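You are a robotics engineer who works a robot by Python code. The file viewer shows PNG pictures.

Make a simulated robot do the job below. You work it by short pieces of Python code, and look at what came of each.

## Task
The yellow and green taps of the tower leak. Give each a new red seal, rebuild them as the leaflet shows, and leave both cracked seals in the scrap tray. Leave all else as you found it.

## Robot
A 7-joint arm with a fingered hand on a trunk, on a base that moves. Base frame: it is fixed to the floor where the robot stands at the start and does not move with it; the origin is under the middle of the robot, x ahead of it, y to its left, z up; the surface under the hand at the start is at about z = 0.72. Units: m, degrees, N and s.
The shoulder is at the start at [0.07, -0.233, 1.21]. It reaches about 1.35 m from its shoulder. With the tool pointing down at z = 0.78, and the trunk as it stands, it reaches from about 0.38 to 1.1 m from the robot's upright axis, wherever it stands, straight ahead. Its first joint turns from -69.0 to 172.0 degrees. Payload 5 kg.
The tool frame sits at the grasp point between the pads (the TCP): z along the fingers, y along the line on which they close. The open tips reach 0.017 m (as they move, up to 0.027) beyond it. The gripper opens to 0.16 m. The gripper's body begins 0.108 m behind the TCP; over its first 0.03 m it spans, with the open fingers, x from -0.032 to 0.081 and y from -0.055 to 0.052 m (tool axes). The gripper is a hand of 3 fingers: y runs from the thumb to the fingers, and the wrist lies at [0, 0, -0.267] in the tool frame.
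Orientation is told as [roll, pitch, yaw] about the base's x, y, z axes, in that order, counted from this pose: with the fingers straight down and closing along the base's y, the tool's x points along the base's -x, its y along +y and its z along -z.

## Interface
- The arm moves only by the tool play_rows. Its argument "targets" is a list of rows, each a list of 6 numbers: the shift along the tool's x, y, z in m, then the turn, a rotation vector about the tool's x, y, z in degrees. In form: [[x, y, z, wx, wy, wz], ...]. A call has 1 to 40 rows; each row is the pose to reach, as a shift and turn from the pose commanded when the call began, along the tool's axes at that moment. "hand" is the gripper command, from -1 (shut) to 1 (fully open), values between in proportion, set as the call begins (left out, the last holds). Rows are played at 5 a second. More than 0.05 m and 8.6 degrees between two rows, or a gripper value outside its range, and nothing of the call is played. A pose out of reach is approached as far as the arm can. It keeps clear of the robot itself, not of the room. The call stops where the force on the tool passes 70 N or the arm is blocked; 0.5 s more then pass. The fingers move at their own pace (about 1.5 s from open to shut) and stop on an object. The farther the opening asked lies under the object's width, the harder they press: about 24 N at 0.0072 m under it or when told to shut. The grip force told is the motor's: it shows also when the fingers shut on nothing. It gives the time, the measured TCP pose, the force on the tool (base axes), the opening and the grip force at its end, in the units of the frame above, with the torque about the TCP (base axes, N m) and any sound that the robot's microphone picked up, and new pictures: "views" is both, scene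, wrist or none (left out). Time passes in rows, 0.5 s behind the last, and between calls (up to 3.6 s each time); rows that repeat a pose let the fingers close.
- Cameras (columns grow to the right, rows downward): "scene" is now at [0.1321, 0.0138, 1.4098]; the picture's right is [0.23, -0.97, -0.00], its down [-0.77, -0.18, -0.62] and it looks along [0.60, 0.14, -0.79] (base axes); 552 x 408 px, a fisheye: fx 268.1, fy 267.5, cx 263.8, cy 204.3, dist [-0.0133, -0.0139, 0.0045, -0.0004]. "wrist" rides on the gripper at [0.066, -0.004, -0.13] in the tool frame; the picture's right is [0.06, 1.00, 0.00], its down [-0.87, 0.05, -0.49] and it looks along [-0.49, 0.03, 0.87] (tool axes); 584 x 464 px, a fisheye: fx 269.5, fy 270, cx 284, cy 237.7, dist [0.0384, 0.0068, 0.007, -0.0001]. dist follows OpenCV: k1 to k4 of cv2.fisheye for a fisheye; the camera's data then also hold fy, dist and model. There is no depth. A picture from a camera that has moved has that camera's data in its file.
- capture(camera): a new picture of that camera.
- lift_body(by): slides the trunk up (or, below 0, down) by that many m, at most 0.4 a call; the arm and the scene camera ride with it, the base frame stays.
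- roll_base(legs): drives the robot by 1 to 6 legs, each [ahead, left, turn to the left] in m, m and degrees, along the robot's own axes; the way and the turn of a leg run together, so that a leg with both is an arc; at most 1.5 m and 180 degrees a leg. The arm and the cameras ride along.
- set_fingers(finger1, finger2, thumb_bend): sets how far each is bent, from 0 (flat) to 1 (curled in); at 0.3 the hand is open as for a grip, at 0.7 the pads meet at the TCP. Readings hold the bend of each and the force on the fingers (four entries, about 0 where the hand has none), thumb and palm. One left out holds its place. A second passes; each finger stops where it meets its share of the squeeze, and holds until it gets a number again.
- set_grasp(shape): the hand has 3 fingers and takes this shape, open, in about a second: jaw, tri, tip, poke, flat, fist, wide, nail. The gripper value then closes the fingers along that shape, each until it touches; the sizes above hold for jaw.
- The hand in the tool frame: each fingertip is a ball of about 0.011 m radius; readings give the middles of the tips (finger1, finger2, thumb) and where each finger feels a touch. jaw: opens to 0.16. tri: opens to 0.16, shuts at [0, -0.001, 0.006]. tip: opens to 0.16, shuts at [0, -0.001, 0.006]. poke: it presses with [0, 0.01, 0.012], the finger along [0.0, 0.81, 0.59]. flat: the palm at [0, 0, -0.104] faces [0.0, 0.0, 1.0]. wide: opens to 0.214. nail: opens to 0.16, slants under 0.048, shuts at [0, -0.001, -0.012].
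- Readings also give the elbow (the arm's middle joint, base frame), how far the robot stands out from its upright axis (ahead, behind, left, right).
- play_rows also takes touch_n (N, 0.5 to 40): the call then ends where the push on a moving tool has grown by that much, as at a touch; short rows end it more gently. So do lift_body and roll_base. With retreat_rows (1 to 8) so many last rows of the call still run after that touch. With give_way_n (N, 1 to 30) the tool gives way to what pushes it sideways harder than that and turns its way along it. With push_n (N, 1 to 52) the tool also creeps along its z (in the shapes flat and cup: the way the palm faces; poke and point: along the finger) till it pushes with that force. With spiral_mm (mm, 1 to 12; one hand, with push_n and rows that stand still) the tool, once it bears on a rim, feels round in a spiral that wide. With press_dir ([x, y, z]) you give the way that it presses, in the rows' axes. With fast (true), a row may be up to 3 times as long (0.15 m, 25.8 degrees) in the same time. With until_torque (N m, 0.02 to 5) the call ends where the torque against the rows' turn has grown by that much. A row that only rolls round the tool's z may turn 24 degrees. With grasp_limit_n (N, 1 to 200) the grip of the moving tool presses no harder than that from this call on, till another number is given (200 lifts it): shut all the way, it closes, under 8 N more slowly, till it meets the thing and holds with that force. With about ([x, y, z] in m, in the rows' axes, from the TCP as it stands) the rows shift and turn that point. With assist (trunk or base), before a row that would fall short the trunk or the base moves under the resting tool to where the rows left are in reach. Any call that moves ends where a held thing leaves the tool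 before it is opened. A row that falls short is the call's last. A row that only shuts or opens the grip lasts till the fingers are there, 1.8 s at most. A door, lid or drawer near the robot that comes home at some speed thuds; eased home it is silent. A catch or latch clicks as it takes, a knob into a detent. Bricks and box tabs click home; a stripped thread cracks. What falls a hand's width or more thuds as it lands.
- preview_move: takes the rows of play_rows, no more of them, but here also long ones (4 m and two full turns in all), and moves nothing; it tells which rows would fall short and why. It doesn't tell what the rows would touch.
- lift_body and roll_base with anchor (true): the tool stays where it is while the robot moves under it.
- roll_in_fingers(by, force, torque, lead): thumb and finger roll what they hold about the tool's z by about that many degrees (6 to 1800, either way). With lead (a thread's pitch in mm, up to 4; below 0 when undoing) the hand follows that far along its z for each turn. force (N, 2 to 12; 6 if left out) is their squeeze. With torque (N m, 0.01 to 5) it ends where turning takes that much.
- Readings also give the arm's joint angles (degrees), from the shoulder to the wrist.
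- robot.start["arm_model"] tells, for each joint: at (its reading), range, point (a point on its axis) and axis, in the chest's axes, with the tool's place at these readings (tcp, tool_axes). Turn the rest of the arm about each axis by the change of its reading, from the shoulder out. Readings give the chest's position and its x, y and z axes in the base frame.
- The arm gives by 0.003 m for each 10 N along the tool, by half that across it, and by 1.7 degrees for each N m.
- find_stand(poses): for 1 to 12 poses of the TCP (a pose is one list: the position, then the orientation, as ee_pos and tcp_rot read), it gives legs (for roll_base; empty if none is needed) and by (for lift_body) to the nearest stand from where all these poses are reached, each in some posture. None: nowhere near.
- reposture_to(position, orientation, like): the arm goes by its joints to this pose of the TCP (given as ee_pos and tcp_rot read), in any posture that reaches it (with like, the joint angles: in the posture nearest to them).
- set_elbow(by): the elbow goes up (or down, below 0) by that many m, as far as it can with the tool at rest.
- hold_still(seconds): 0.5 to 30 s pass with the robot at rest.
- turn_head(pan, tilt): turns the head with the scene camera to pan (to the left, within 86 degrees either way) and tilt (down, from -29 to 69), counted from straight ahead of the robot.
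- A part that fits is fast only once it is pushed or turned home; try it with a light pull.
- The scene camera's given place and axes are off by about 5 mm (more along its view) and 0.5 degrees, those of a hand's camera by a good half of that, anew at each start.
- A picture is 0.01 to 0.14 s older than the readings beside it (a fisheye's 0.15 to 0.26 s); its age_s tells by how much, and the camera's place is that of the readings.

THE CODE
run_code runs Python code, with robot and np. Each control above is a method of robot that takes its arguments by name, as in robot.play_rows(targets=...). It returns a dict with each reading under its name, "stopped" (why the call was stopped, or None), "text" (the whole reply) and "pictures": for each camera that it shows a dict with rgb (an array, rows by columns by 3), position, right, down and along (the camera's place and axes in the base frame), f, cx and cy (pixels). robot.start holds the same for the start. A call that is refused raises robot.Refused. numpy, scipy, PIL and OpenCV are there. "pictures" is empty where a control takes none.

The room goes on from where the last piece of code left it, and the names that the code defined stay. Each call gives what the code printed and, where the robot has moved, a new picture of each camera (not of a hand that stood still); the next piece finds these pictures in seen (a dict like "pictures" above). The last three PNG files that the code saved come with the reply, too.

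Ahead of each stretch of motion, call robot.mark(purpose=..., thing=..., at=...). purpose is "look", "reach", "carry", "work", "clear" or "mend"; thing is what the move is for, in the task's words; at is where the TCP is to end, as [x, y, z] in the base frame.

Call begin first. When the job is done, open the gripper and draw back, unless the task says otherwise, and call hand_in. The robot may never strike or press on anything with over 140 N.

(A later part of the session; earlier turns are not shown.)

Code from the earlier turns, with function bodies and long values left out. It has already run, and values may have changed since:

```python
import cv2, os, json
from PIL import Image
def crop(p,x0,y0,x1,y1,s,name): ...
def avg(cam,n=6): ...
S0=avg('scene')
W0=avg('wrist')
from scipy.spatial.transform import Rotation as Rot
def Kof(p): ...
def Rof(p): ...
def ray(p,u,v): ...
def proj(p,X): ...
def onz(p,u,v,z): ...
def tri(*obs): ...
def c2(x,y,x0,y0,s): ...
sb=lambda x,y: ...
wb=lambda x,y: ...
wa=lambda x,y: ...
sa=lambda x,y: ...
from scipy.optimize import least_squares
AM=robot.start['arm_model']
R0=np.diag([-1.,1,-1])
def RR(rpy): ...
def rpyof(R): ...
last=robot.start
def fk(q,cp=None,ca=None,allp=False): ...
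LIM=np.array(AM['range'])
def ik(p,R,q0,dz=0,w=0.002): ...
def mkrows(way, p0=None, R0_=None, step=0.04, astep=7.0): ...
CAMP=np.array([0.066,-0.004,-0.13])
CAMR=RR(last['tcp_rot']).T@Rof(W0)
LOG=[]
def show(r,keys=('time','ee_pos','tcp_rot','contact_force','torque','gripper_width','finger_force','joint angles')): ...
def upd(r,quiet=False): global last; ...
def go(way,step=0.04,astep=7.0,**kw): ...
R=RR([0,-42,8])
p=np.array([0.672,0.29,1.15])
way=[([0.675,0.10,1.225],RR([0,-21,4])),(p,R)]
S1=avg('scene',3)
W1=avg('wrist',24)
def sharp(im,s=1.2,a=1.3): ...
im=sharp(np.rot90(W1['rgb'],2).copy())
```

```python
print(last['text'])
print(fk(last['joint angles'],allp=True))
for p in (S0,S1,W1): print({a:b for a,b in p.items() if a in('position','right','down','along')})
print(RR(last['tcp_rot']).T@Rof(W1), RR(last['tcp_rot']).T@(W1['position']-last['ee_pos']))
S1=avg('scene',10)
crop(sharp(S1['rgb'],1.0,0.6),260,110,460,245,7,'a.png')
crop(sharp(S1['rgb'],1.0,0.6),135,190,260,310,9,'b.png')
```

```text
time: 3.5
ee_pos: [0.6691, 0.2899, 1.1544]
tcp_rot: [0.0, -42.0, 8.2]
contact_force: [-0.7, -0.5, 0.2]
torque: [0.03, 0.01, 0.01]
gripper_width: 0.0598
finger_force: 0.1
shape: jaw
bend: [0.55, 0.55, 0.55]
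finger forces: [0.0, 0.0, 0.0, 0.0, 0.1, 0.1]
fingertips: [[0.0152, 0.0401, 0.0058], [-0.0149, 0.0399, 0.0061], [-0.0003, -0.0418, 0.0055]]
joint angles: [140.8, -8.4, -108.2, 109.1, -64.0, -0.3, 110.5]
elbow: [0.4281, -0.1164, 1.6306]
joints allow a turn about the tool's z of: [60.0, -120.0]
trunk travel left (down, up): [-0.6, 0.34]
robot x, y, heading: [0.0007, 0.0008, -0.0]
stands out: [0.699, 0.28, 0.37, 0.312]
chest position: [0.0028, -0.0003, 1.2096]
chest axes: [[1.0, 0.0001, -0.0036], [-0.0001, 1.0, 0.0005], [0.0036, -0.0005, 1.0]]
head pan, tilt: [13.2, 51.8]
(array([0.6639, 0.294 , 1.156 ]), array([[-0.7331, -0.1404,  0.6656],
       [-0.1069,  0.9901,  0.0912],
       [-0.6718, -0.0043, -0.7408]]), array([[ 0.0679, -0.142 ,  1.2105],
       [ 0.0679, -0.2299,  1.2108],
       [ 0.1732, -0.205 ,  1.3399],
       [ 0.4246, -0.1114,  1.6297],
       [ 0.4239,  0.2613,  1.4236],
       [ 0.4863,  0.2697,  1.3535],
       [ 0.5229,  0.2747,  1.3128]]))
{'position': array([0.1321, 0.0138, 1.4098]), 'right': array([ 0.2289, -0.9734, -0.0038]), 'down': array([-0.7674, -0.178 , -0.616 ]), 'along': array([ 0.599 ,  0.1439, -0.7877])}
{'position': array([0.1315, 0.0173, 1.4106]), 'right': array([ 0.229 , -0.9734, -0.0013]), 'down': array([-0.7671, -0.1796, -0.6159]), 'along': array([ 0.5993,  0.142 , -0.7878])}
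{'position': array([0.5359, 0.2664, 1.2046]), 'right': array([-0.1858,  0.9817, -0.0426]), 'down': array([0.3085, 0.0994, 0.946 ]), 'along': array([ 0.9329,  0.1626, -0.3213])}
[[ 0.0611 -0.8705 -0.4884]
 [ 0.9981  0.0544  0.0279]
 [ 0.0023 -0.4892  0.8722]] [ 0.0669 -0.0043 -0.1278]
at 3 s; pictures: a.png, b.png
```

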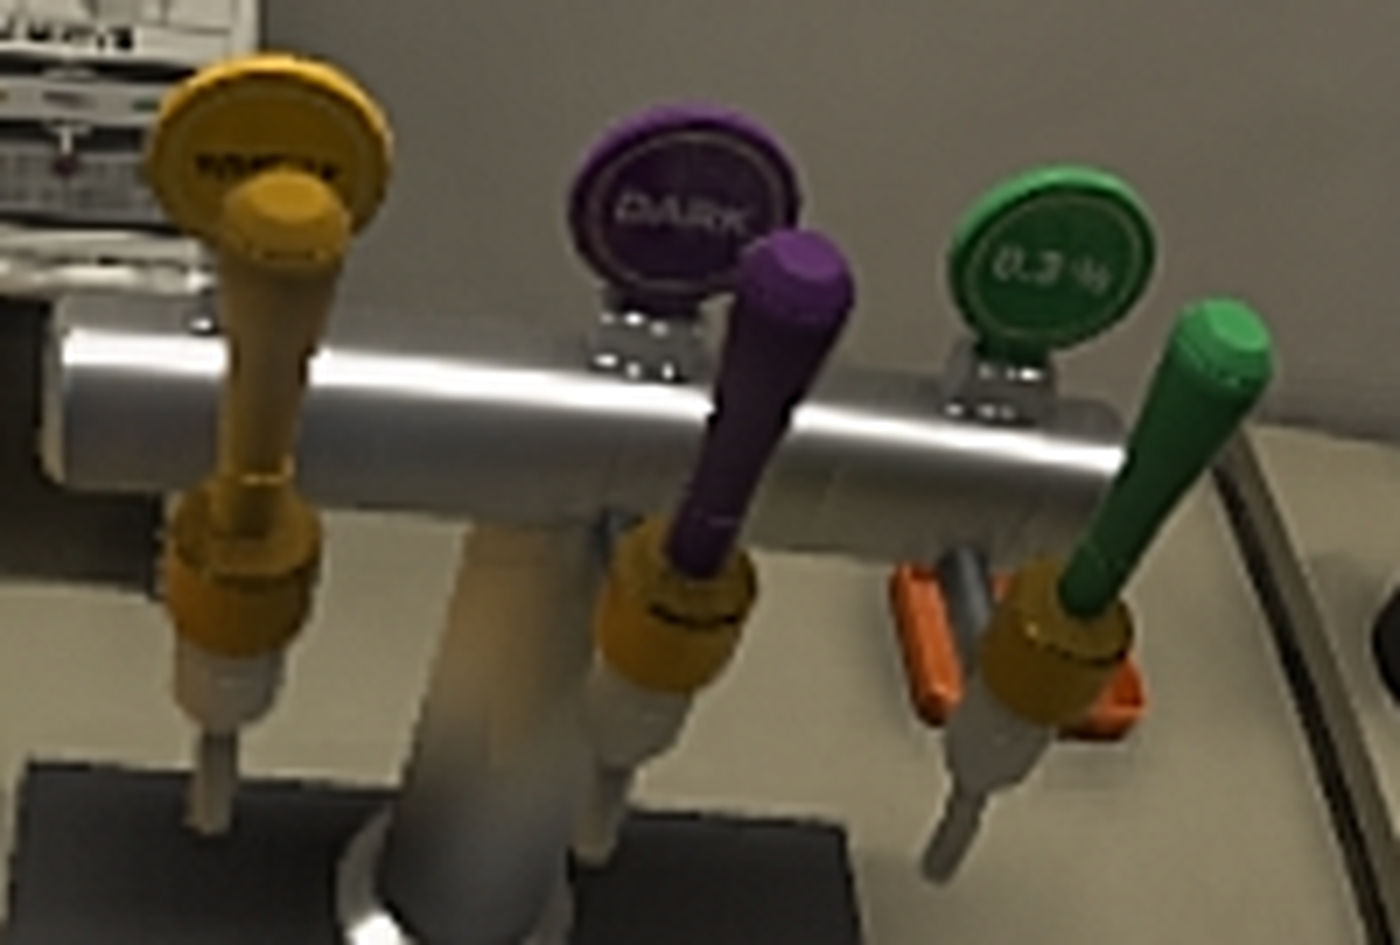

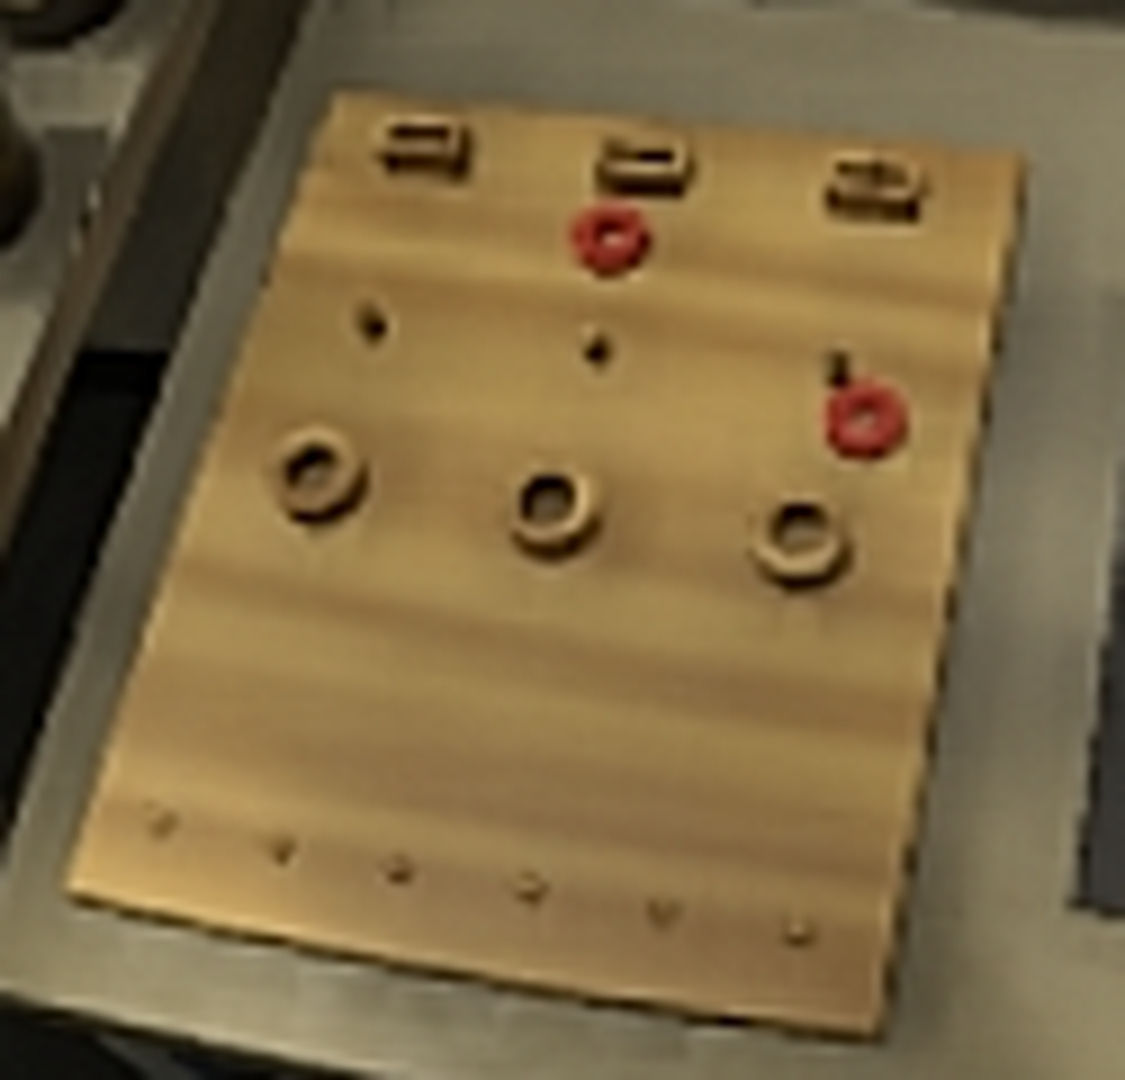

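```python
sc=lambda x,y:(S1,*c2(x,y,260,110,7))
for z in (1.10,1.11,1.12,1.13,1.14,1.15):
    Q=np.array([onz(*sc(*uv),z) for uv in [(285,198),(797,257),(1226,322)]]); print(z,Q[:,:2].ravel(),np.linalg.norm(np.diff(Q,axis=0),axis=1))
for z in (1.0,1.01,1.02,1.03):
    Q=np.array([onz(*sc(*uv),z) for uv in [(245,528),(688,566),(1076,608)]]); print('cap',z,Q[:,:2].ravel(),np.linalg.norm(np.diff(Q,axis=0),axis=1))
for z in (1.09,1.1,1.11):
    Q=np.array([onz(*sc(*uv),z) for uv in [(268,170),(683,212),(1052,266)]]); print('badge',z,Q[:,:2].ravel(),np.linalg.norm(np.diff(Q,axis=0),axis=1))
print(onz(*wb(250,-20),1.0))
```

```text
1.1 [ 0.539   0.0427  0.5564 -0.1017  0.577  -0.2474] [0.1455 0.1472]
1.11 [ 0.5259  0.0419  0.5427 -0.0979  0.5627 -0.2389] [0.1408 0.1424]
1.12 [ 0.5128  0.0411  0.529  -0.094   0.5483 -0.2304] [0.1361 0.1377]
1.13 [ 0.4997  0.0403  0.5154 -0.0902  0.534  -0.2219] [0.1314 0.133 ]
1.14 [ 0.4865  0.0395  0.5017 -0.0864  0.5196 -0.2133] [0.1267 0.1282]
1.15 [ 0.4734  0.0386  0.488  -0.0826  0.5053 -0.2048] [0.1221 0.1235]
cap 1.0 [ 0.508   0.0408  0.5258 -0.0945  0.5423 -0.2304] [0.1365 0.1368]
cap 1.01 [ 0.4988  0.0403  0.5162 -0.0918  0.5323 -0.2243] [0.1332 0.1335]
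cap 1.02 [ 0.4896  0.0397  0.5066 -0.0891  0.5223 -0.2183] [0.1299 0.1302]
cap 1.03 [ 0.4805  0.0391  0.497  -0.0863  0.5123 -0.2123] [0.1265 0.1268]
badge 1.09 [ 0.564   0.05    0.5803 -0.0711  0.5962 -0.193 ] [0.1222 0.1229]
badge 1.1 [ 0.5505  0.049   0.5663 -0.0683  0.5817 -0.1864] [0.1184 0.1191]
badge 1.11 [ 0.537   0.048   0.5523 -0.0656  0.5672 -0.1799] [0.1146 0.1153]
[ 0.4792 -0.2087  1.    ]
at 3 s; pictures: none, as the robot has not moved
```

```python
q=np.array(last['joint angles'])
keys=dict(Yhi=(0.467,0.038,1.21),Ylo=(0.467,0.038,1.03),Ghi=(0.497,-0.2,1.21),Glo=(0.497,-0.2,1.03),ringR=(0.455,0.213,0.80),sealB=(0.5,0.205,0.74),sealA=(0.555,0.31,0.74),front=(0.36,0.22,0.74),tray=(0.775,-0.355,0.77))
for dz in (0,0.15):
    print('dz',dz)
    for k,p in keys.items():
        qq,e=ik(np.array(p),RR([0,0,8]),q,dz)
        _,_,pts=fk(qq,np.array(last['chest position'])+[0,0,dz],allp=True)
        print(k,qq.round(0),round(e,1),'elbow',pts[3].round(2),'w5',pts[4].round(2))
D=RR([0,0,8])
for k,p in keys.items():
    rows=mkrows([([0.5,0.2,1.25],RR([0,-15,8])),([p[0],p[1],1.23],D),(p,D)],step=0.05,astep=8.5)
    print(k,robot.preview_move(targets=rows)['text'].split('fingertips')[0])
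```

```text
dz 0
Yhi [ 144.   21. -101.  126.  -65.   46.  102.] 0.0 elbow [ 0.39 -0.4   1.64] w5 [0.4  0.01 1.54]
Ylo [ 133.   17. -110.  134.  -56.   26.  110.] 0.0 elbow [ 0.48 -0.36  1.58] w5 [0.43 0.02 1.38]
Ghi [ 154.   43. -118.  131.  -75.   46.   75.] 0.0 elbow [ 0.28 -0.59  1.59] w5 [ 0.43 -0.19  1.54]
Glo [ 142.   42. -126.  140.  -63.   25.   84.] 0.0 elbow [ 0.36 -0.58  1.54] w5 [ 0.46 -0.2   1.38]
ringR [ 113.   -9. -117.  119.  -53.    6.  116.] 0.0 elbow [ 0.58 -0.11  1.41] w5 [0.45 0.21 1.16]
sealB [ 108.   -8. -122.  113.  -52.    4.  109.] 0.0 elbow [ 0.6  -0.12  1.36] w5 [0.49 0.2  1.1 ]
sealA [ 106.  -16. -121.   97.  -53.   11.  104.] 0.0 elbow [ 0.58 -0.05  1.34] w5 [0.54 0.3  1.1 ]
front [ 109.  -16. -118.  123.  -52.   -2.  126.] 0.0 elbow [ 0.58 -0.04  1.36] w5 [0.36 0.22 1.1 ]
tray [ 117.   37. -147.  100.  -48.   15.   50.] 0.0 elbow [ 0.49 -0.55  1.39] w5 [ 0.75 -0.34  1.13]
dz 0.15
Yhi [ 135.   18. -108.  133.  -57.   29.  109.] 0.0 elbow [ 0.46 -0.37  1.74] w5 [0.43 0.02 1.56]
Ylo [ 122.   11. -119.  134.  -53.    8.  110.] 0.0 elbow [ 0.55 -0.3   1.64] w5 [0.46 0.03 1.39]
Ghi [ 144.   43. -124.  139.  -65.   29.   83.] 0.0 elbow [ 0.34 -0.59  1.7 ] w5 [ 0.45 -0.2   1.56]
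Glo [ 128.   38. -134.  141.  -56.    5.   84.] 0.0 elbow [ 0.45 -0.56  1.62] w5 [ 0.49 -0.2   1.39]
ringR [ 100.  -13. -126.  112.  -50.   -4.  112.] 0.0 elbow [ 0.6  -0.08  1.43] w5 [0.46 0.22 1.16]
sealB [  95.  -11. -130.  104.  -48.   -5.  104.] 0.0 elbow [ 0.61 -0.09  1.38] w5 [0.51 0.21 1.1 ]
sealA [  94.  -19. -129.   88.  -50.    5.  100.] 0.0 elbow [ 0.59 -0.02  1.37] w5 [0.55 0.31 1.1 ]
front [  94.  -19. -130.  114.  -50.  -12.  120.] 0.0 elbow [ 0.59 -0.02  1.37] w5 [0.38 0.23 1.1 ]
tray [ 104.   34. -147.   93.  -40.    9.   49.] 0.0 elbow [ 0.54 -0.53  1.44] w5 [ 0.76 -0.35  1.13]
Yhi every row is in reach

Ylo every row is in reach

Ghi every row is in reach

Glo every row is in reach

ringR every row is in reach

sealB every row is in reach

sealA every row is in reach

front every row is in reach

tray every row is in reach
at 3 s; pictures: scene, wrist
```

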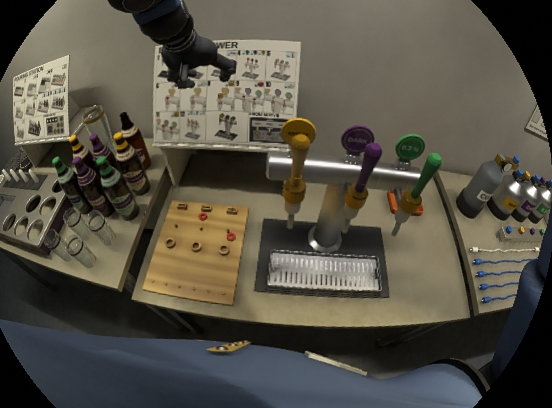

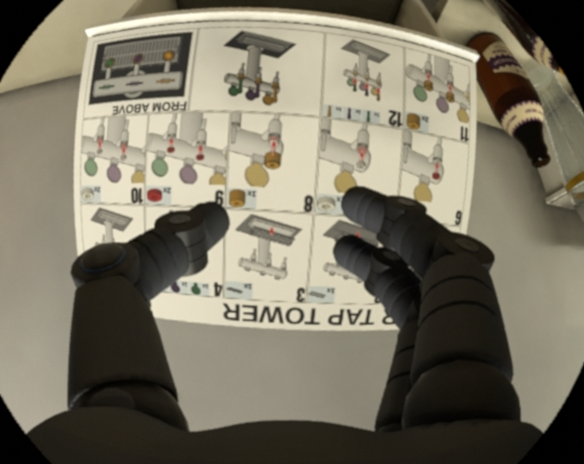

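```python
OBS=np.array([[0.555,0.05,1.14],[0.553,0.075,1.13],[0.467,0.038,1.155],[0.481,-0.081,1.155],[0.497,-0.2,1.155],[0.57,-0.068,1.14],[0.585,-0.186,1.14],[0.55,0.095,1.05],[0.83,0.12,1.22],[0.79,0.3,1.22]])
def segd(a,b,X):
    t=np.clip((X-a)@(b-a)/((b-a)@(b-a)),0,1); return np.linalg.norm(a+t[:,None]*(b-a)-X,axis=1)
def clear(pts): return min(segd(pts[3],pts[4],OBS).min(),segd(pts[2],pts[3],OBS).min(),segd(pts[4],pts[5],OBS).min())
def ikc(p,R,q0,cp,q3=None):
    q0=np.clip(q0,LIM[:,0]+.01,LIM[:,1]-.01)
    def f(q):
        P_,Rt=fk(q,cp); return np.r_[(P_-p)*1000,np.degrees(Rot.from_matrix(Rt@R.T).as_rotvec())*3,(0.002*(q-q0)) if q3 is None else [q[2]-q3]]
    s=least_squares(f,q0,bounds=(LIM[:,0],LIM[:,1])); return s.x,np.linalg.norm(s.fun[:6])
def simpath(ps,q,cp,R=D):
    p0,_=fk(q,cp)
    for p in ps:
        for s in np.linspace(0,1,6)[1:]:
            q,e=ikc(p0+(np.array(p)-p0)*s,R,q,cp)
        p0=np.array(p)
    return q,e
for dy,dz in [(0,0),(0,0.15),(0,0.3),(0.15,0.15),(0.15,0.3)]:
    cp=np.array(last['chest position'])+[0,dy,dz]; print('--- dy,dz',dy,dz)
    for k in ('sealB',):
        for q3 in (-145,-135,-125,-115,-105,-95):
            qq,e=ikc(np.array(keys[k]),D,q,cp,q3); pts=fk(qq,cp,allp=True)[2]
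            print(k,qq.round(0),round(e,1),'elbow',pts[3].round(2),'clear',round(clear(pts),3))
```

```text
--- dy,dz 0 0
sealB [ 126.  -23. -140.  115.  -20.   10.  120.] 1.5 elbow [0.5  0.01 1.49] clear 0.113
sealB [ 121.  -18. -135.  114.  -30.    9.  117.] 0.0 elbow [ 0.53 -0.03  1.46] clear 0.103
sealB [ 111.  -10. -125.  113.  -47.    5.  111.] 0.0 elbow [ 0.59 -0.1   1.39] clear 0.073
sealB [ 101.   -4. -115.  112.  -62.    1.  106.] 0.0 elbow [ 0.62 -0.15  1.3 ] clear 0.041
sealB [  91.   -1. -105.  111.  -76.   -5.  103.] 0.0 elbow [ 0.63 -0.19  1.21] clear 0.004
sealB [ 84.   1. -98. 110. -84.  -8. 102.] 0.9 elbow [ 0.63 -0.2   1.15] clear 0.013
--- dy,dz 0 0.15
sealB [ 106.  -23. -144.  106.  -28.    1.  114.] 0.2 elbow [0.56 0.01 1.47] clear 0.109
sealB [  99.  -15. -135.  105.  -42.   -2.  107.] 0.0 elbow [ 0.6  -0.06  1.42] clear 0.085
sealB [  90.   -8. -125.  104.  -55.   -7.  101.] 0.0 elbow [ 0.62 -0.12  1.34] clear 0.056
sealB [  82.   -3. -115.  103.  -67.  -13.   97.] 0.0 elbow [ 0.62 -0.17  1.27] clear 0.026
sealB [  73.    0. -105.  101.  -78.  -19.   93.] 0.0 elbow [ 0.6  -0.2   1.19] clear 0.004
sealB [ 68.   2. -99. 101. -84. -23.  91.] 1.5 elbow [ 0.59 -0.21  1.15] clear 0.002
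--- dy,dz 0 0.3
sealB [  86.  -19. -145.   92.  -36.   -5.  102.] 0.0 elbow [ 0.59 -0.03  1.44] clear 0.096
sealB [  80.  -12. -135.   91.  -47.  -10.   95.] 0.0 elbow [ 0.6  -0.09  1.39] clear 0.072
sealB [  73.   -6. -125.   90.  -57.  -16.   88.] 0.0 elbow [ 0.59 -0.14  1.33] clear 0.047
sealB [  66.   -2. -115.   89.  -65.  -23.   83.] 0.0 elbow [ 0.58 -0.18  1.27] clear 0.022
sealB [  59.    1. -105.   87.  -73.  -30.   78.] 0.0 elbow [ 0.55 -0.2   1.22] clear 0.006
sealB [ 52.   3. -95.  86. -80. -37.  74.] 0.0 elbow [ 0.51 -0.22  1.16] clear 0.017
--- dy,dz 0.15 0.15
sealB [ 103.   -6. -145.  117.  -33.   -9.  103.] 0.0 elbow [0.62 0.   1.46] clear 0.103
sealB [  96.    2. -135.  116.  -46.  -12.   98.] 0.0 elbow [ 0.63 -0.08  1.39] clear 0.076
sealB [  88.    9. -125.  115.  -58.  -16.   95.] 0.0 elbow [ 0.63 -0.13  1.32] clear 0.047
sealB [  81.   13. -115.  115.  -68.  -19.   92.] 0.0 elbow [ 0.61 -0.18  1.26] clear 0.02
sealB [  73.   16. -105.  114.  -78.  -23.   89.] 0.0 elbow [ 0.59 -0.2   1.19] clear 0.006
sealB [ 67.  18. -98. 113. -84. -26.  88.] 1.5 elbow [ 0.57 -0.22  1.14] clear 0.017
--- dy,dz 0.15 0.3
sealB [  86.   -3. -145.  103.  -36.  -15.   93.] 0.0 elbow [ 0.62 -0.03  1.44] clear 0.092
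sealB [  80.    4. -135.  102.  -46.  -19.   87.] 0.0 elbow [ 0.62 -0.09  1.38] clear 0.067
sealB [  73.   10. -125.  102.  -55.  -23.   82.] 0.0 elbow [ 0.6  -0.14  1.33] clear 0.042
sealB [  66.   14. -115.  101.  -63.  -28.   77.] 0.0 elbow [ 0.57 -0.18  1.28] clear 0.019
sealB [  59.   17. -105.  100.  -71.  -33.   74.] 0.0 elbow [ 0.54 -0.21  1.22] clear 0.007
sealB [ 52.  18. -95.  99. -78. -38.  70.] 0.0 elbow [ 0.5  -0.22  1.17] clear 0.015
at 3 s; pictures: none, as the robot has not moved
```

```python
CMD=[np.array([0.672,0.29,1.15])+(np.array([0.6875,-0.0895,1.2462])-np.array([0.6887,-0.0901,1.2458])),RR([0,-42,8.1])]
def campose(p):
    R=Rof(p)@CAMR.T; return p['position']-R@CAMP,R
def mv(way,step=0.04,astep=7.0,hold=0,quiet=False,**kw):
    global CMD
    rows=mkrows(way,p0=CMD[0],R0_=CMD[1],step=step,astep=astep); rows+= [rows[-1]]*hold
    r=upd(robot.play_rows(targets=rows,**kw),quiet)
    if r['stopped'] or any(k in kw for k in('push_n','give_way_n')):
        CMD=[np.array(r['ee_pos']),CMD[1] if 'give_way_n' not in kw else RR(r['tcp_rot'])]
    else: CMD=[np.array(way[-1][0],float),way[-1][1]]
    if not quiet: print('   cmd',CMD[0],'elbow',r['elbow'])
    return r
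def look(n=10):
    w=avg('wrist',n); p,R=campose(w); w['tcp']=p; w['R']=R; w['cmd']=CMD[0].copy(); w['ee']=np.array(last['ee_pos']); w['tips']=np.array(last['fingertips'])
    print('cam-tcp',p,rpyof(R).round(2)); return w
robot.mark(purpose='reach',thing='yellow handle',at=[0.467,0.038,1.115])
r=mv([([0.54,0.17,1.215],RR([0,-17,8])),([0.467,0.038,1.205],D)])
W2=look(); S2=avg('scene',4)
crop(sharp(W2['rgb']),130,100,450,340,4,'a.png')
```

```text
stopped: None time=5.7 | ee_pos=[0.4659, 0.0385, 1.206] | tcp_rot=[0.0, 0.0, 8.2] | contact_force=[0.5, -0.6, -0.3] | torque=[-0.03, -0.04, -0.01] | gripper_width=0.0601 | finger_force=0.0 | joint angles=[142.5, 20.8, -98.2, 125.9, -66.7, 45.2, 103.1]
   >> joints allow a turn about the tool's z of: [70.0, -280.0]
   cmd [0.467 0.038 1.205] elbow [0.4023, -0.3988, 1.6343]
cam-tcp [0.4649 0.0378 1.2055] [ 0.11 -0.31  8.07]
at 6 s; pictures: scene, wrist, a.png
```

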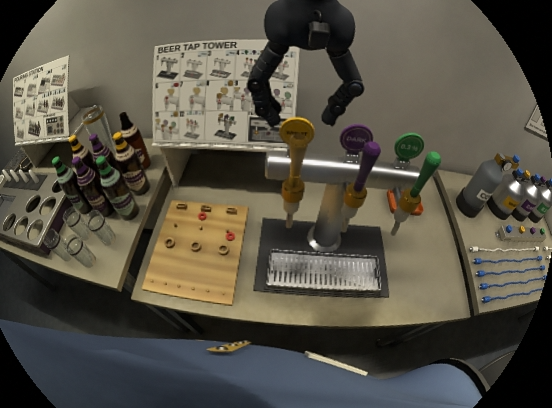

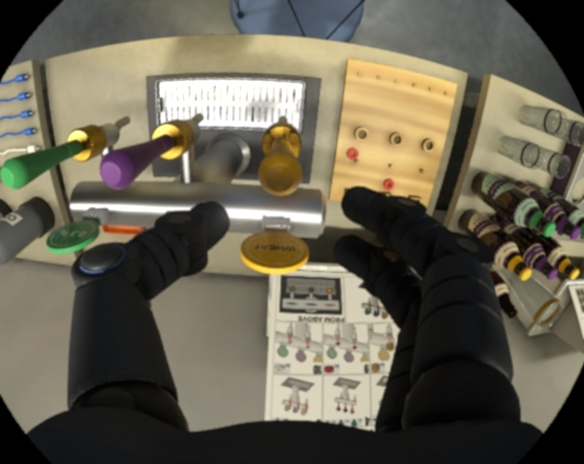

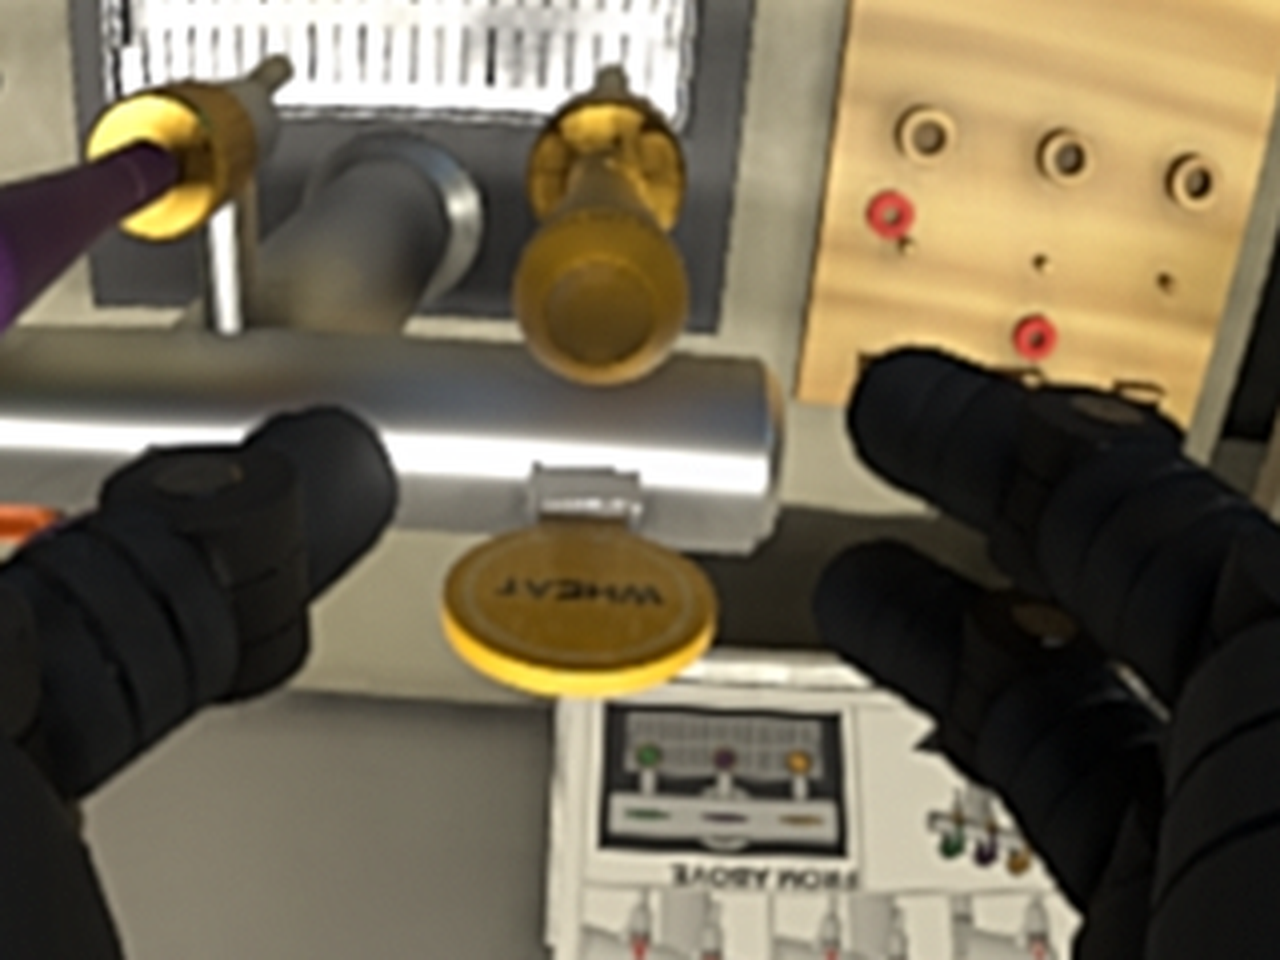

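```python
w2=lambda x,y:(W2,*c2(x,y,130,100,4))
print('Ytop',tri(sc(285,198),w2(602,312)))
print('Ycap',tri(sc(245,528),w2(607,176)))
print('Pcap',tri(sc(688,566),w2(150,166)))
print('Ptop',tri(sc(797,257),(W2,113,171)))
print('Gtop',tri(sc(1226,322),(W2,11,174)))
sd=lambda x,y:(S1,*c2(x,y,135,190,9))
for n,a,b in [('sealB',(865,417),(891,214)),('sealA',(610,235),(1035,338)),('ringR',(800,532),(927,134)),('ringM',(553,502),(1067,157)),('ringL',(318,467),(1194,181)),('corner',(1025,155),(797,403))]:
    print(n,tri(sd(*a),w2(*b)))
def overlay(p,curves,x0,y0,x1,y1,s,name,sh=True):
    im=Image.fromarray(sharp(p['rgb']) if sh else p['rgb']).crop((x0,y0,x1,y1)); im=np.array(im.resize((int(im.width*s),int(im.height*s)),Image.BICUBIC))
    for i,C in enumerate(curves):
        uv=proj(p,C); uv=((uv-[x0,y0]+0.5)*s-0.5)
        for a in uv.reshape(-1,2): cv2.circle(im,(int(a[0]*8),int(a[1]*8)),8,[(0,255,255),(0,255,0),(255,0,255),(255,255,255)][i%4],-1,cv2.LINE_AA,3)
    Image.fromarray(im).save(name)
def circ(c,r,n=48,R=np.eye(3)):
    a=np.linspace(0,2*np.pi,n,endpoint=False); return np.array(c)+r*np.stack([np.cos(a),np.sin(a),0*a],1)@R.T
def sph(p,c,r,n=48):
    d=c-p['position'];L=np.linalg.norm(d);d/=L;u=np.cross(d,[0,1,0.1]);u/=np.linalg.norm(u);v=np.cross(d,u)
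    return circ(c-d*r*r/L,r*np.sqrt(1-r*r/L/L),n,np.array([u,v,d]).T)
def brighten(p,g=0.5):
    q=dict(p); q['rgb']=(255*(p['rgb']/255.)**g).astype(np.uint8); return q
overlay(brighten(W2),[sph(W2,W2['tcp']+W2['R']@t,0.011) for t in W2['tips']],170,170,400,290,6,'a.png',sh=False)
print(W2['tips'])
```

```text
Ytop (array([0.4498, 0.0348, 1.168 ]), [array([1.6, 0.3]), array([3.6, 0.6])])
Ycap (array([0.4449, 0.0343, 1.0689]), [array([1.5, 0.2]), array([2.7, 0.4])])
Pcap (array([ 0.4592, -0.0791,  1.0717]), [array([ 2.2, -0.5]), array([ 4. , -0.5])])
Ptop (array([ 0.4599, -0.0776,  1.1736]), [array([ 2.3, -1.1]), array([ 5.6, -1.7])])
Gtop (array([ 0.4727, -0.1865,  1.1758]), [array([ 1.2, -1.2]), array([ 3.1, -1.7])])
sealB (array([0.4802, 0.1908, 0.7829]), [array([1. , 0.4]), array([1.3, 0.4])])
sealA (array([0.5267, 0.2938, 0.7811]), [array([0.9, 0.5]), array([1.2, 0.6])])
ringR (array([0.4342, 0.1961, 0.7886]), [array([1.1, 0.4]), array([1.4, 0.5])])
ringM (array([0.4246, 0.2729, 0.789 ]), [array([0.8, 0.4]), array([1. , 0.4])])
ringL (array([0.4145, 0.349 , 0.7922]), [array([0.8, 0.5]), array([1.1, 0.5])])
corner (array([0.5998, 0.1737, 0.7682]), [array([0.7, 0.3]), array([1. , 0.3])])
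[[ 0.0152  0.0401  0.0058]
 [-0.0149  0.0399  0.0061]
 [-0.0003 -0.0418  0.0055]]
at 6 s; pictures: a.png
```

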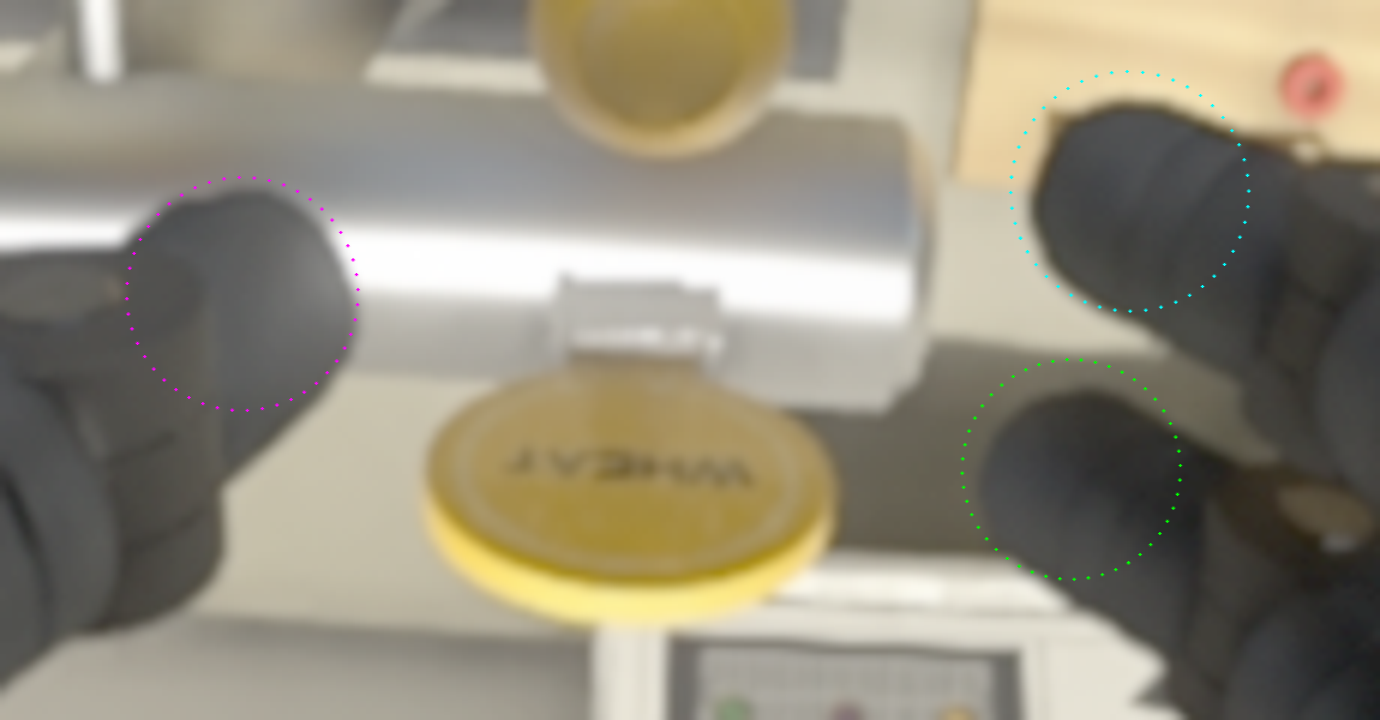

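```python
def gridcrop(p,x0,y0,x1,y1,s,name,g=10,sh=True,gam=1.0):
    rgb=sharp(p['rgb'],1.2,0.8) if sh else p['rgb']
    if gam!=1: rgb=(255*(rgb/255.)**gam).astype(np.uint8)
    im=Image.fromarray(rgb).crop((x0,y0,x1,y1)); im=np.array(im.resize((int(im.width*s),int(im.height*s)),Image.BICUBIC))
    Image.fromarray(im).save(name)
gridcrop(W2,130,40,480,230,4,'a.png')
gridcrop(W2,250,250,450,440,6,'b.png')
gridcrop(S1,130,180,440,320,4.5,'c.png')
```

```text
at 6 s; pictures: a.png, b.png, c.png
```

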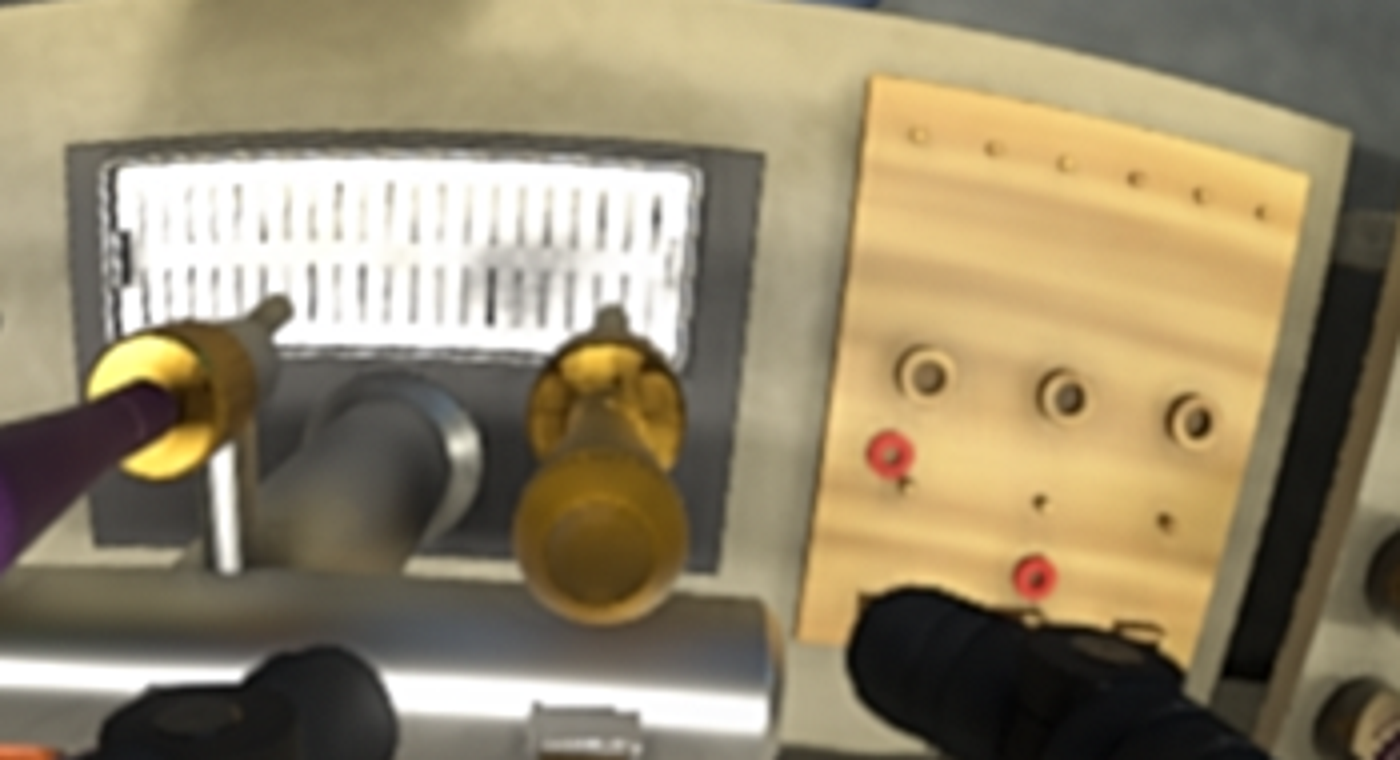

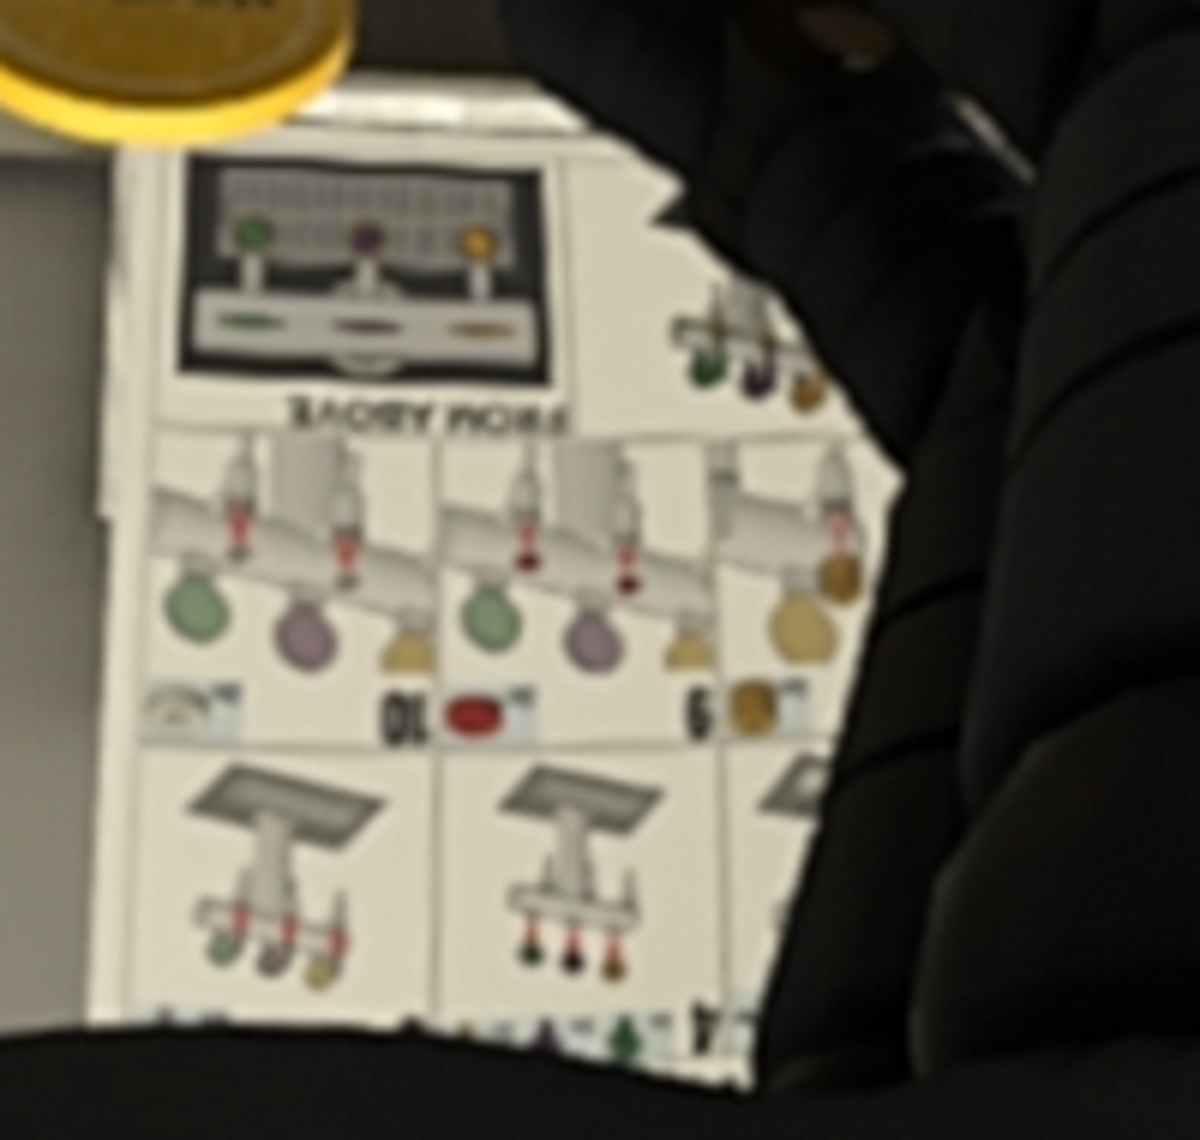

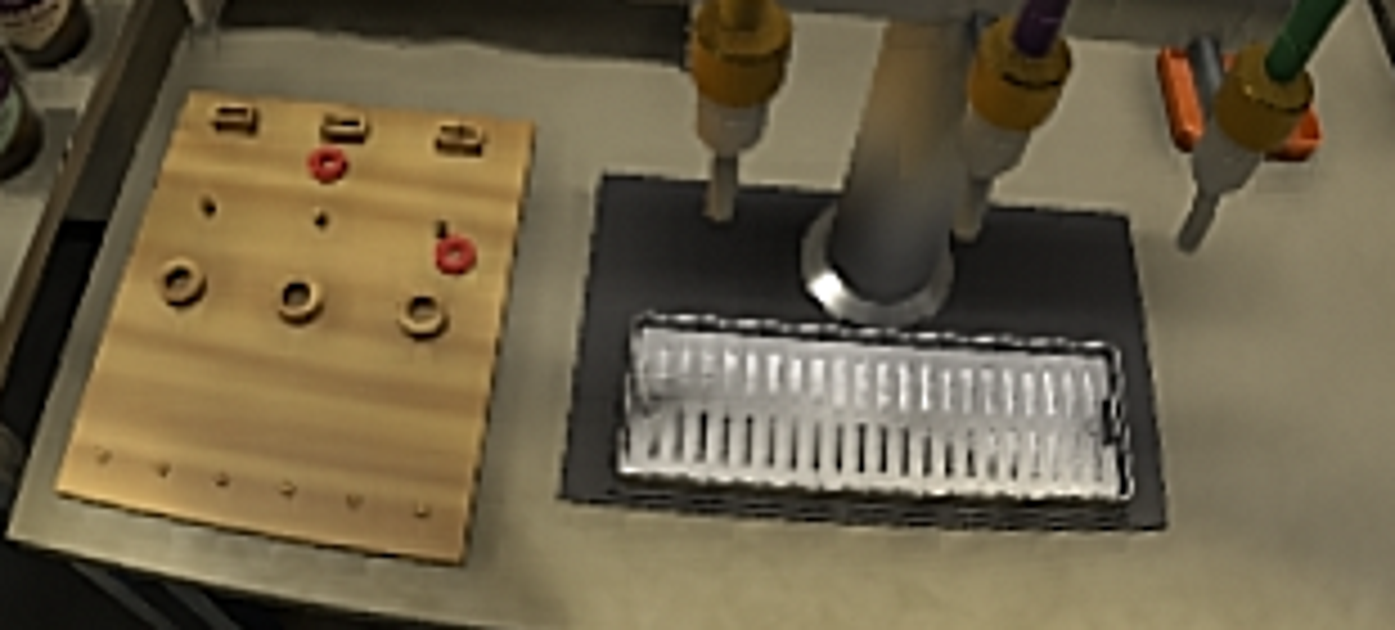

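```python
def w1r(x,y,x0,y0,s):
    u,v=c2(x,y,x0,y0,s); return (W1,583-u,463-v)
w1b=lambda x,y:w1r(x,y,345,240,6); w2b=lambda x,y:(W2,*c2(x,y,250,250,6)); w2a=lambda x,y:(W2,*c2(x,y,130,40,4)); s1c=lambda x,y:(S1,*c2(x,y,130,180,4.5))
for p in (W0,W1,W2): p['kind']='w'
for p in (S0,S1,S2): p['kind']='s'
PT={
'lTL':[w1b(331,768),w2b(552,387),wa(618,300),sa(760,612)],
'lTR':[w1b(899,718),w2b(178,373),wa(325,302)],
'lBR':[w1b(848,1075),w2b(188,155),wa(262,147)],
'lBL':[w1b(282,1150),w2b(541,171),wa(545,152),sa(760,783)],
'r9':[w1b(506,171),w2b(474,717),sa(835,377)],
'p9':[w1b(304,296),w2b(593,641),wa(734,491),sa(748,425)],
'g9':[w1b(475,338),w2b(491,618),sa(824,443)],
'p10':[w1b(750,298),w2b(305,635),sa(958,435)],
'g10':[w1b(887,340),w2b(197,606),sa(1035,457)],
'lY':[w1b(422,1008),w2b(477,243),wa(516,200),sa(815,719)],
'lP':[w1b(606,987),w2b(367,238),wa(432,199),sa(899,723)],
'lG':[w1b(774,966),w2b(253,233),wa(341,199)],
'b8':[w1r(1329,194,105,230,5.5),w2b(753,707),wa(868,542),sa(632,372)],
'bFR':[w2a(872,75),s1c(461,563),sb(409,819)],'bFL':[w2a(1310,177),s1c(56,491),sb(49,757)],
'bBR':[w2a(797,642),s1c(534,123),sb(474,428),wb(950,401)],'bBL':[s1c(190,92),sb(166,402),wb(1257,424)],
'mFR':[w2a(66,145),s1c(1167,527)],'mFL':[w2a(766,154),s1c(557,499)],
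'mBL':[w2a(716,573),s1c(603,174),sb(531,472),wb(879,346)],'mBR':[w2a(92,546),s1c(1129,215),sb(1001,508),wb(301,377)],
'tFL':[w2a(1353,131),s1c(7,538)],
'sealB':[w2a(891,454),s1c(455,255),sb(401,546)],'sealA':[w2a(1035,577),s1c(327,163),sb(288,465),wb(1132,332)],
'ringR':[w2a(925,374),s1c(423,313)],'ringM':[w2a(1065,396),s1c(299,299)],'ringL':[w2a(1193,420),s1c(183,281),wb(1229,193)],
'Ytop':[sc(285,198),w2(602,312)],'Ycap':[sc(245,528),w2(607,176)],'Pcap':[sc(688,566),w2(150,166)],'Ptop':[sc(797,257),(W2,113,171)],'Gtop':[sc(1226,322),(W2,11,174)],
}
SAMEZ=[['bFR','bFL','bBR','bBL'],['mFR','mFL','mBL','mBR'],['sealA','sealB'],['ringR','ringM','ringL'],['Ytop','Ptop','Gtop'],['Ycap','Pcap']]
SAMEXY=[['Ytop','Ycap'],['Ptop','Pcap']]
def corr(p,e,e2=None):
    q=dict(p); R=Rof(p); e=np.array(e)
    if e2 is not None: e=e+e2
    q['position']=p['position']+R@e[:3]; Rn=R@Rot.from_rotvec(e[3:6]).as_matrix(); q['right'],q['down'],q['along']=Rn.T; return q
def bundle(PT,pp=0.0005,pr=0.1,verbose=True,extra=None):
    names=list(PT); pics=[]
    for n in names:
        for o in PT[n]:
            if not any(o[0] is p for p in pics): pics.append(o[0])
    idx=lambda p:[i for i,x in enumerate(pics) if x is p][0]
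    X0=np.array([tri(*PT[n])[0] for n in names]); n0=12+6*len(pics)
    ob=[[ (j,o[1],o[2]) for j,n in enumerate(names) for o in PT[n] if o[0] is p] for p in pics]; ob=[np.array(o) for o in ob]
    def f(x,ret=False):
        X=x[n0:].reshape(-1,3); res=[]; per=[]
        for i,p in enumerate(pics):
            q=corr(p,x[0:6] if p['kind']=='w' else x[6:12],x[12+6*i:18+6*i]); e=proj(q,X[ob[i][:,0].astype(int)])-ob[i][:,1:]
            res.append(e.ravel()/0.5); per.append(e)
            res.append(x[12+6*i:18+6*i]/np.r_[[pp]*3,[np.radians(pr)]*3])
        res.append(x[:12]/np.r_[[.003]*3,[np.radians(.3)]*3,.005,.005,.008,[np.radians(.5)]*3])
        for g in SAMEZ:
            z=np.array([X[names.index(n),2] for n in g if n in names]); res.append((z-z.mean())/0.001)
        for a,b in SAMEXY: res.append((X[names.index(a),:2]-X[names.index(b),:2])/0.001)
        if extra: res.append(extra(x,dict(zip(names,X))))
        return per if ret else np.concatenate(res)
    s=least_squares(f,np.r_[np.zeros(n0),X0.ravel()],loss='soft_l1',x_scale=0.001)
    x=s.x; cov=np.linalg.pinv(s.jac.T@s.jac); sd_=np.sqrt(np.diag(cov))
    if verbose:
        print('wrist',x[:3]*1000,np.degrees(x[3:6]),'sd',sd_[:3]*1000,np.degrees(sd_[3:6])); print('scene',x[6:9]*1000,np.degrees(x[9:12]))
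        for i,e in enumerate(f(x,True)): print(pics[i]['kind'],len(e),'rms',np.sqrt((e**2).mean()).round(2),(x[12+6*i:15+6*i]*1000).round(1),np.degrees(x[15+6*i:18+6*i]).round(2))
    return x[:6],x[6:12],dict(zip(names,x[n0:].reshape(-1,3))),dict(zip(names,sd_[n0:].reshape(-1,3)))
EW,ES,XP,XS=bundle(PT)
for n in XP:
    if n[0] not in 'lpg': print(n,XP[n],(XS[n]*1000).round(1))
```

```text
wrist [ 0.654   2.6006 -0.9907] [-0.1242  0.0902 -0.6384] sd [2.9122 2.0932 2.3575] [0.2584 0.1968 0.3032]
scene [  4.8451  -0.3803 -15.4156] [ 0.1609 -0.4112 -0.7284]
w 13 rms 0.13 [-0.1 -0.1 -0.1] [ 0.01 -0.02  0.02]
w 31 rms 0.22 [1.1 0.3 0.1] [-1.16  0.16 -0.05]
w 15 rms 0.23 [-0.5 -0.1 -0. ] [ 0.11 -0.06 -0.01]
s 18 rms 0.28 [-0.1 -0.  -0.1] [ 0.   -0.01 -0.  ]
s 19 rms 0.25 [0.1 0.  0.1] [ 0.   -0.01 -0.01]
r9 [0.7659 0.181  1.1007] [3.  3.2 2.8]
b8 [0.7543 0.2607 1.1004] [3.1 3.2 2.5]
bFR [0.3013 0.1393 0.7379] [3.5 4.1 5.3]
bFL [0.2634 0.4033 0.7381] [3.9 5.4 5.3]
bBR [0.6248 0.1864 0.7378] [3.6 3.8 5.2]
bBL [0.5861 0.4512 0.7382] [4.2 5.  5.3]
mFR [ 0.4122 -0.2859  0.7321] [3.8 4.8 5.4]
mFL [0.3573 0.0968 0.732 ] [3.4 4.  5.4]
mBL [0.5964 0.1298 0.7322] [3.5 3.8 5.3]
mBR [ 0.6514 -0.2529  0.7322] [3.6 4.4 5.3]
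tFL [0.2228 0.4287 0.7292] [4.1 6.5 7.5]
sealB [0.4991 0.2053 0.7454] [3.4 3.9 5.5]
sealA [0.5472 0.3161 0.7453] [3.6 4.3 5.4]
ringR [0.4498 0.2095 0.7496] [3.4 4.1 5.9]
ringM [0.4378 0.2925 0.7496] [3.5 4.5 5.9]
ringL [0.4272 0.3759 0.7495] [3.7 4.9 5.8]
Ytop [0.4548 0.0356 1.1723] [2.4 3.  3.1]
Ycap [0.454  0.0353 1.065 ] [2.4 3.1 3.7]
Pcap [ 0.4714 -0.0832  1.0655] [2.5 3.5 3.8]
Ptop [ 0.4706 -0.0823  1.1721] [2.4 3.4 3.1]
Gtop [ 0.4862 -0.1974  1.1724] [2.7 4.5 3.2]
at 6 s; pictures: none, as the robot has not moved
```

```python
W2n=look(); 
print(W2['position'],W2n['position'],W2['along'],W2n['along'],W2n['age_s'])
def shift(a,b,box):
    x0,y0,x1,y1=box; g=lambda p:cv2.cvtColor(p['rgb'],cv2.COLOR_RGB2GRAY)[y0:y1,x0:x1].astype(np.float32)
    return cv2.phaseCorrelate(g(a),g(b),cv2.createHanningWindow((x1-x0,y1-y0),cv2.CV_32F))
print(shift(W2,W2n,(330,50,460,190)),shift(W2,seen['wrist'],(330,50,460,190)))
print(open('now.json').read()[:1500])
print(fk(last['joint angles'])[0],rpyof(fk(last['joint angles'])[1]))
```

```text
cam-tcp [0.4649 0.0378 1.2055] [ 0.11 -0.31  8.07]
[0.3995 0.0242 1.3351] [0.3995 0.0242 1.3351] [ 0.4845  0.1025 -0.8688] [ 0.4845  0.1025 -0.8688] 0.258
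((0.49860971973681956, 0.0005368796681466392), 0.8622383192242908) ((0.5150282127433599, -0.012801472174501782), 0.8697757607134281)
{"scene": "pics/091_scene", "wrist": "pics/091_wrist"}
[0.4601 0.0412 1.2089] [-0.0558 -0.3748  8.1094]
at 6 s; pictures: none, as the robot has not moved
```

```python
for i in range(4):
    p=robot.capture(camera='wrist')['pictures']['wrist']; print(p['age_s'],shift(W2,p,(330,50,458,178)))
r=upd(robot.hold_still(seconds=0.5))
W2n=look(); print(W2n['age_s'],shift(W2,W2n,(330,50,458,178)),shift(W2,W2n,(250,110,314,206)))
```

```text
0.258 ((0.049727911209764386, -0.019608025517200645), 0.865626277634874)
0.258 ((0.03465450178304508, 0.04308692893913246), 0.8468240043148398)
0.258 ((-0.0012492059013311518, -0.00673911263960747), 0.8657233156263828)
0.258 ((0.024420663809614496, 0.026505818888651334), 0.8597223358228803)
stopped: None time=6.2 | ee_pos=[0.4659, 0.0381, 1.2059] | tcp_rot=[0.0, 0.1, 8.1] | contact_force=[0.8, 0.2, -0.5] | torque=[-0.04, 0.0, 0.02] | gripper_width=0.0601 | finger_force=0.0 | joint angles=[142.5, 20.7, -98.3, 125.9, -66.8, 45.4, 102.9]
   >> mean force: [-0.36, -0.21, -0.09]
cam-tcp [0.4649 0.0385 1.205 ] [-0.15 -0.02  8.04]
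0.233 ((1.9880347954255768, 7.863666133058878), 0.7665607230737805) ((4.661565261240682, 8.877374291917604), 0.6539657255634665)
at 6 s; pictures: scene, wrist
```

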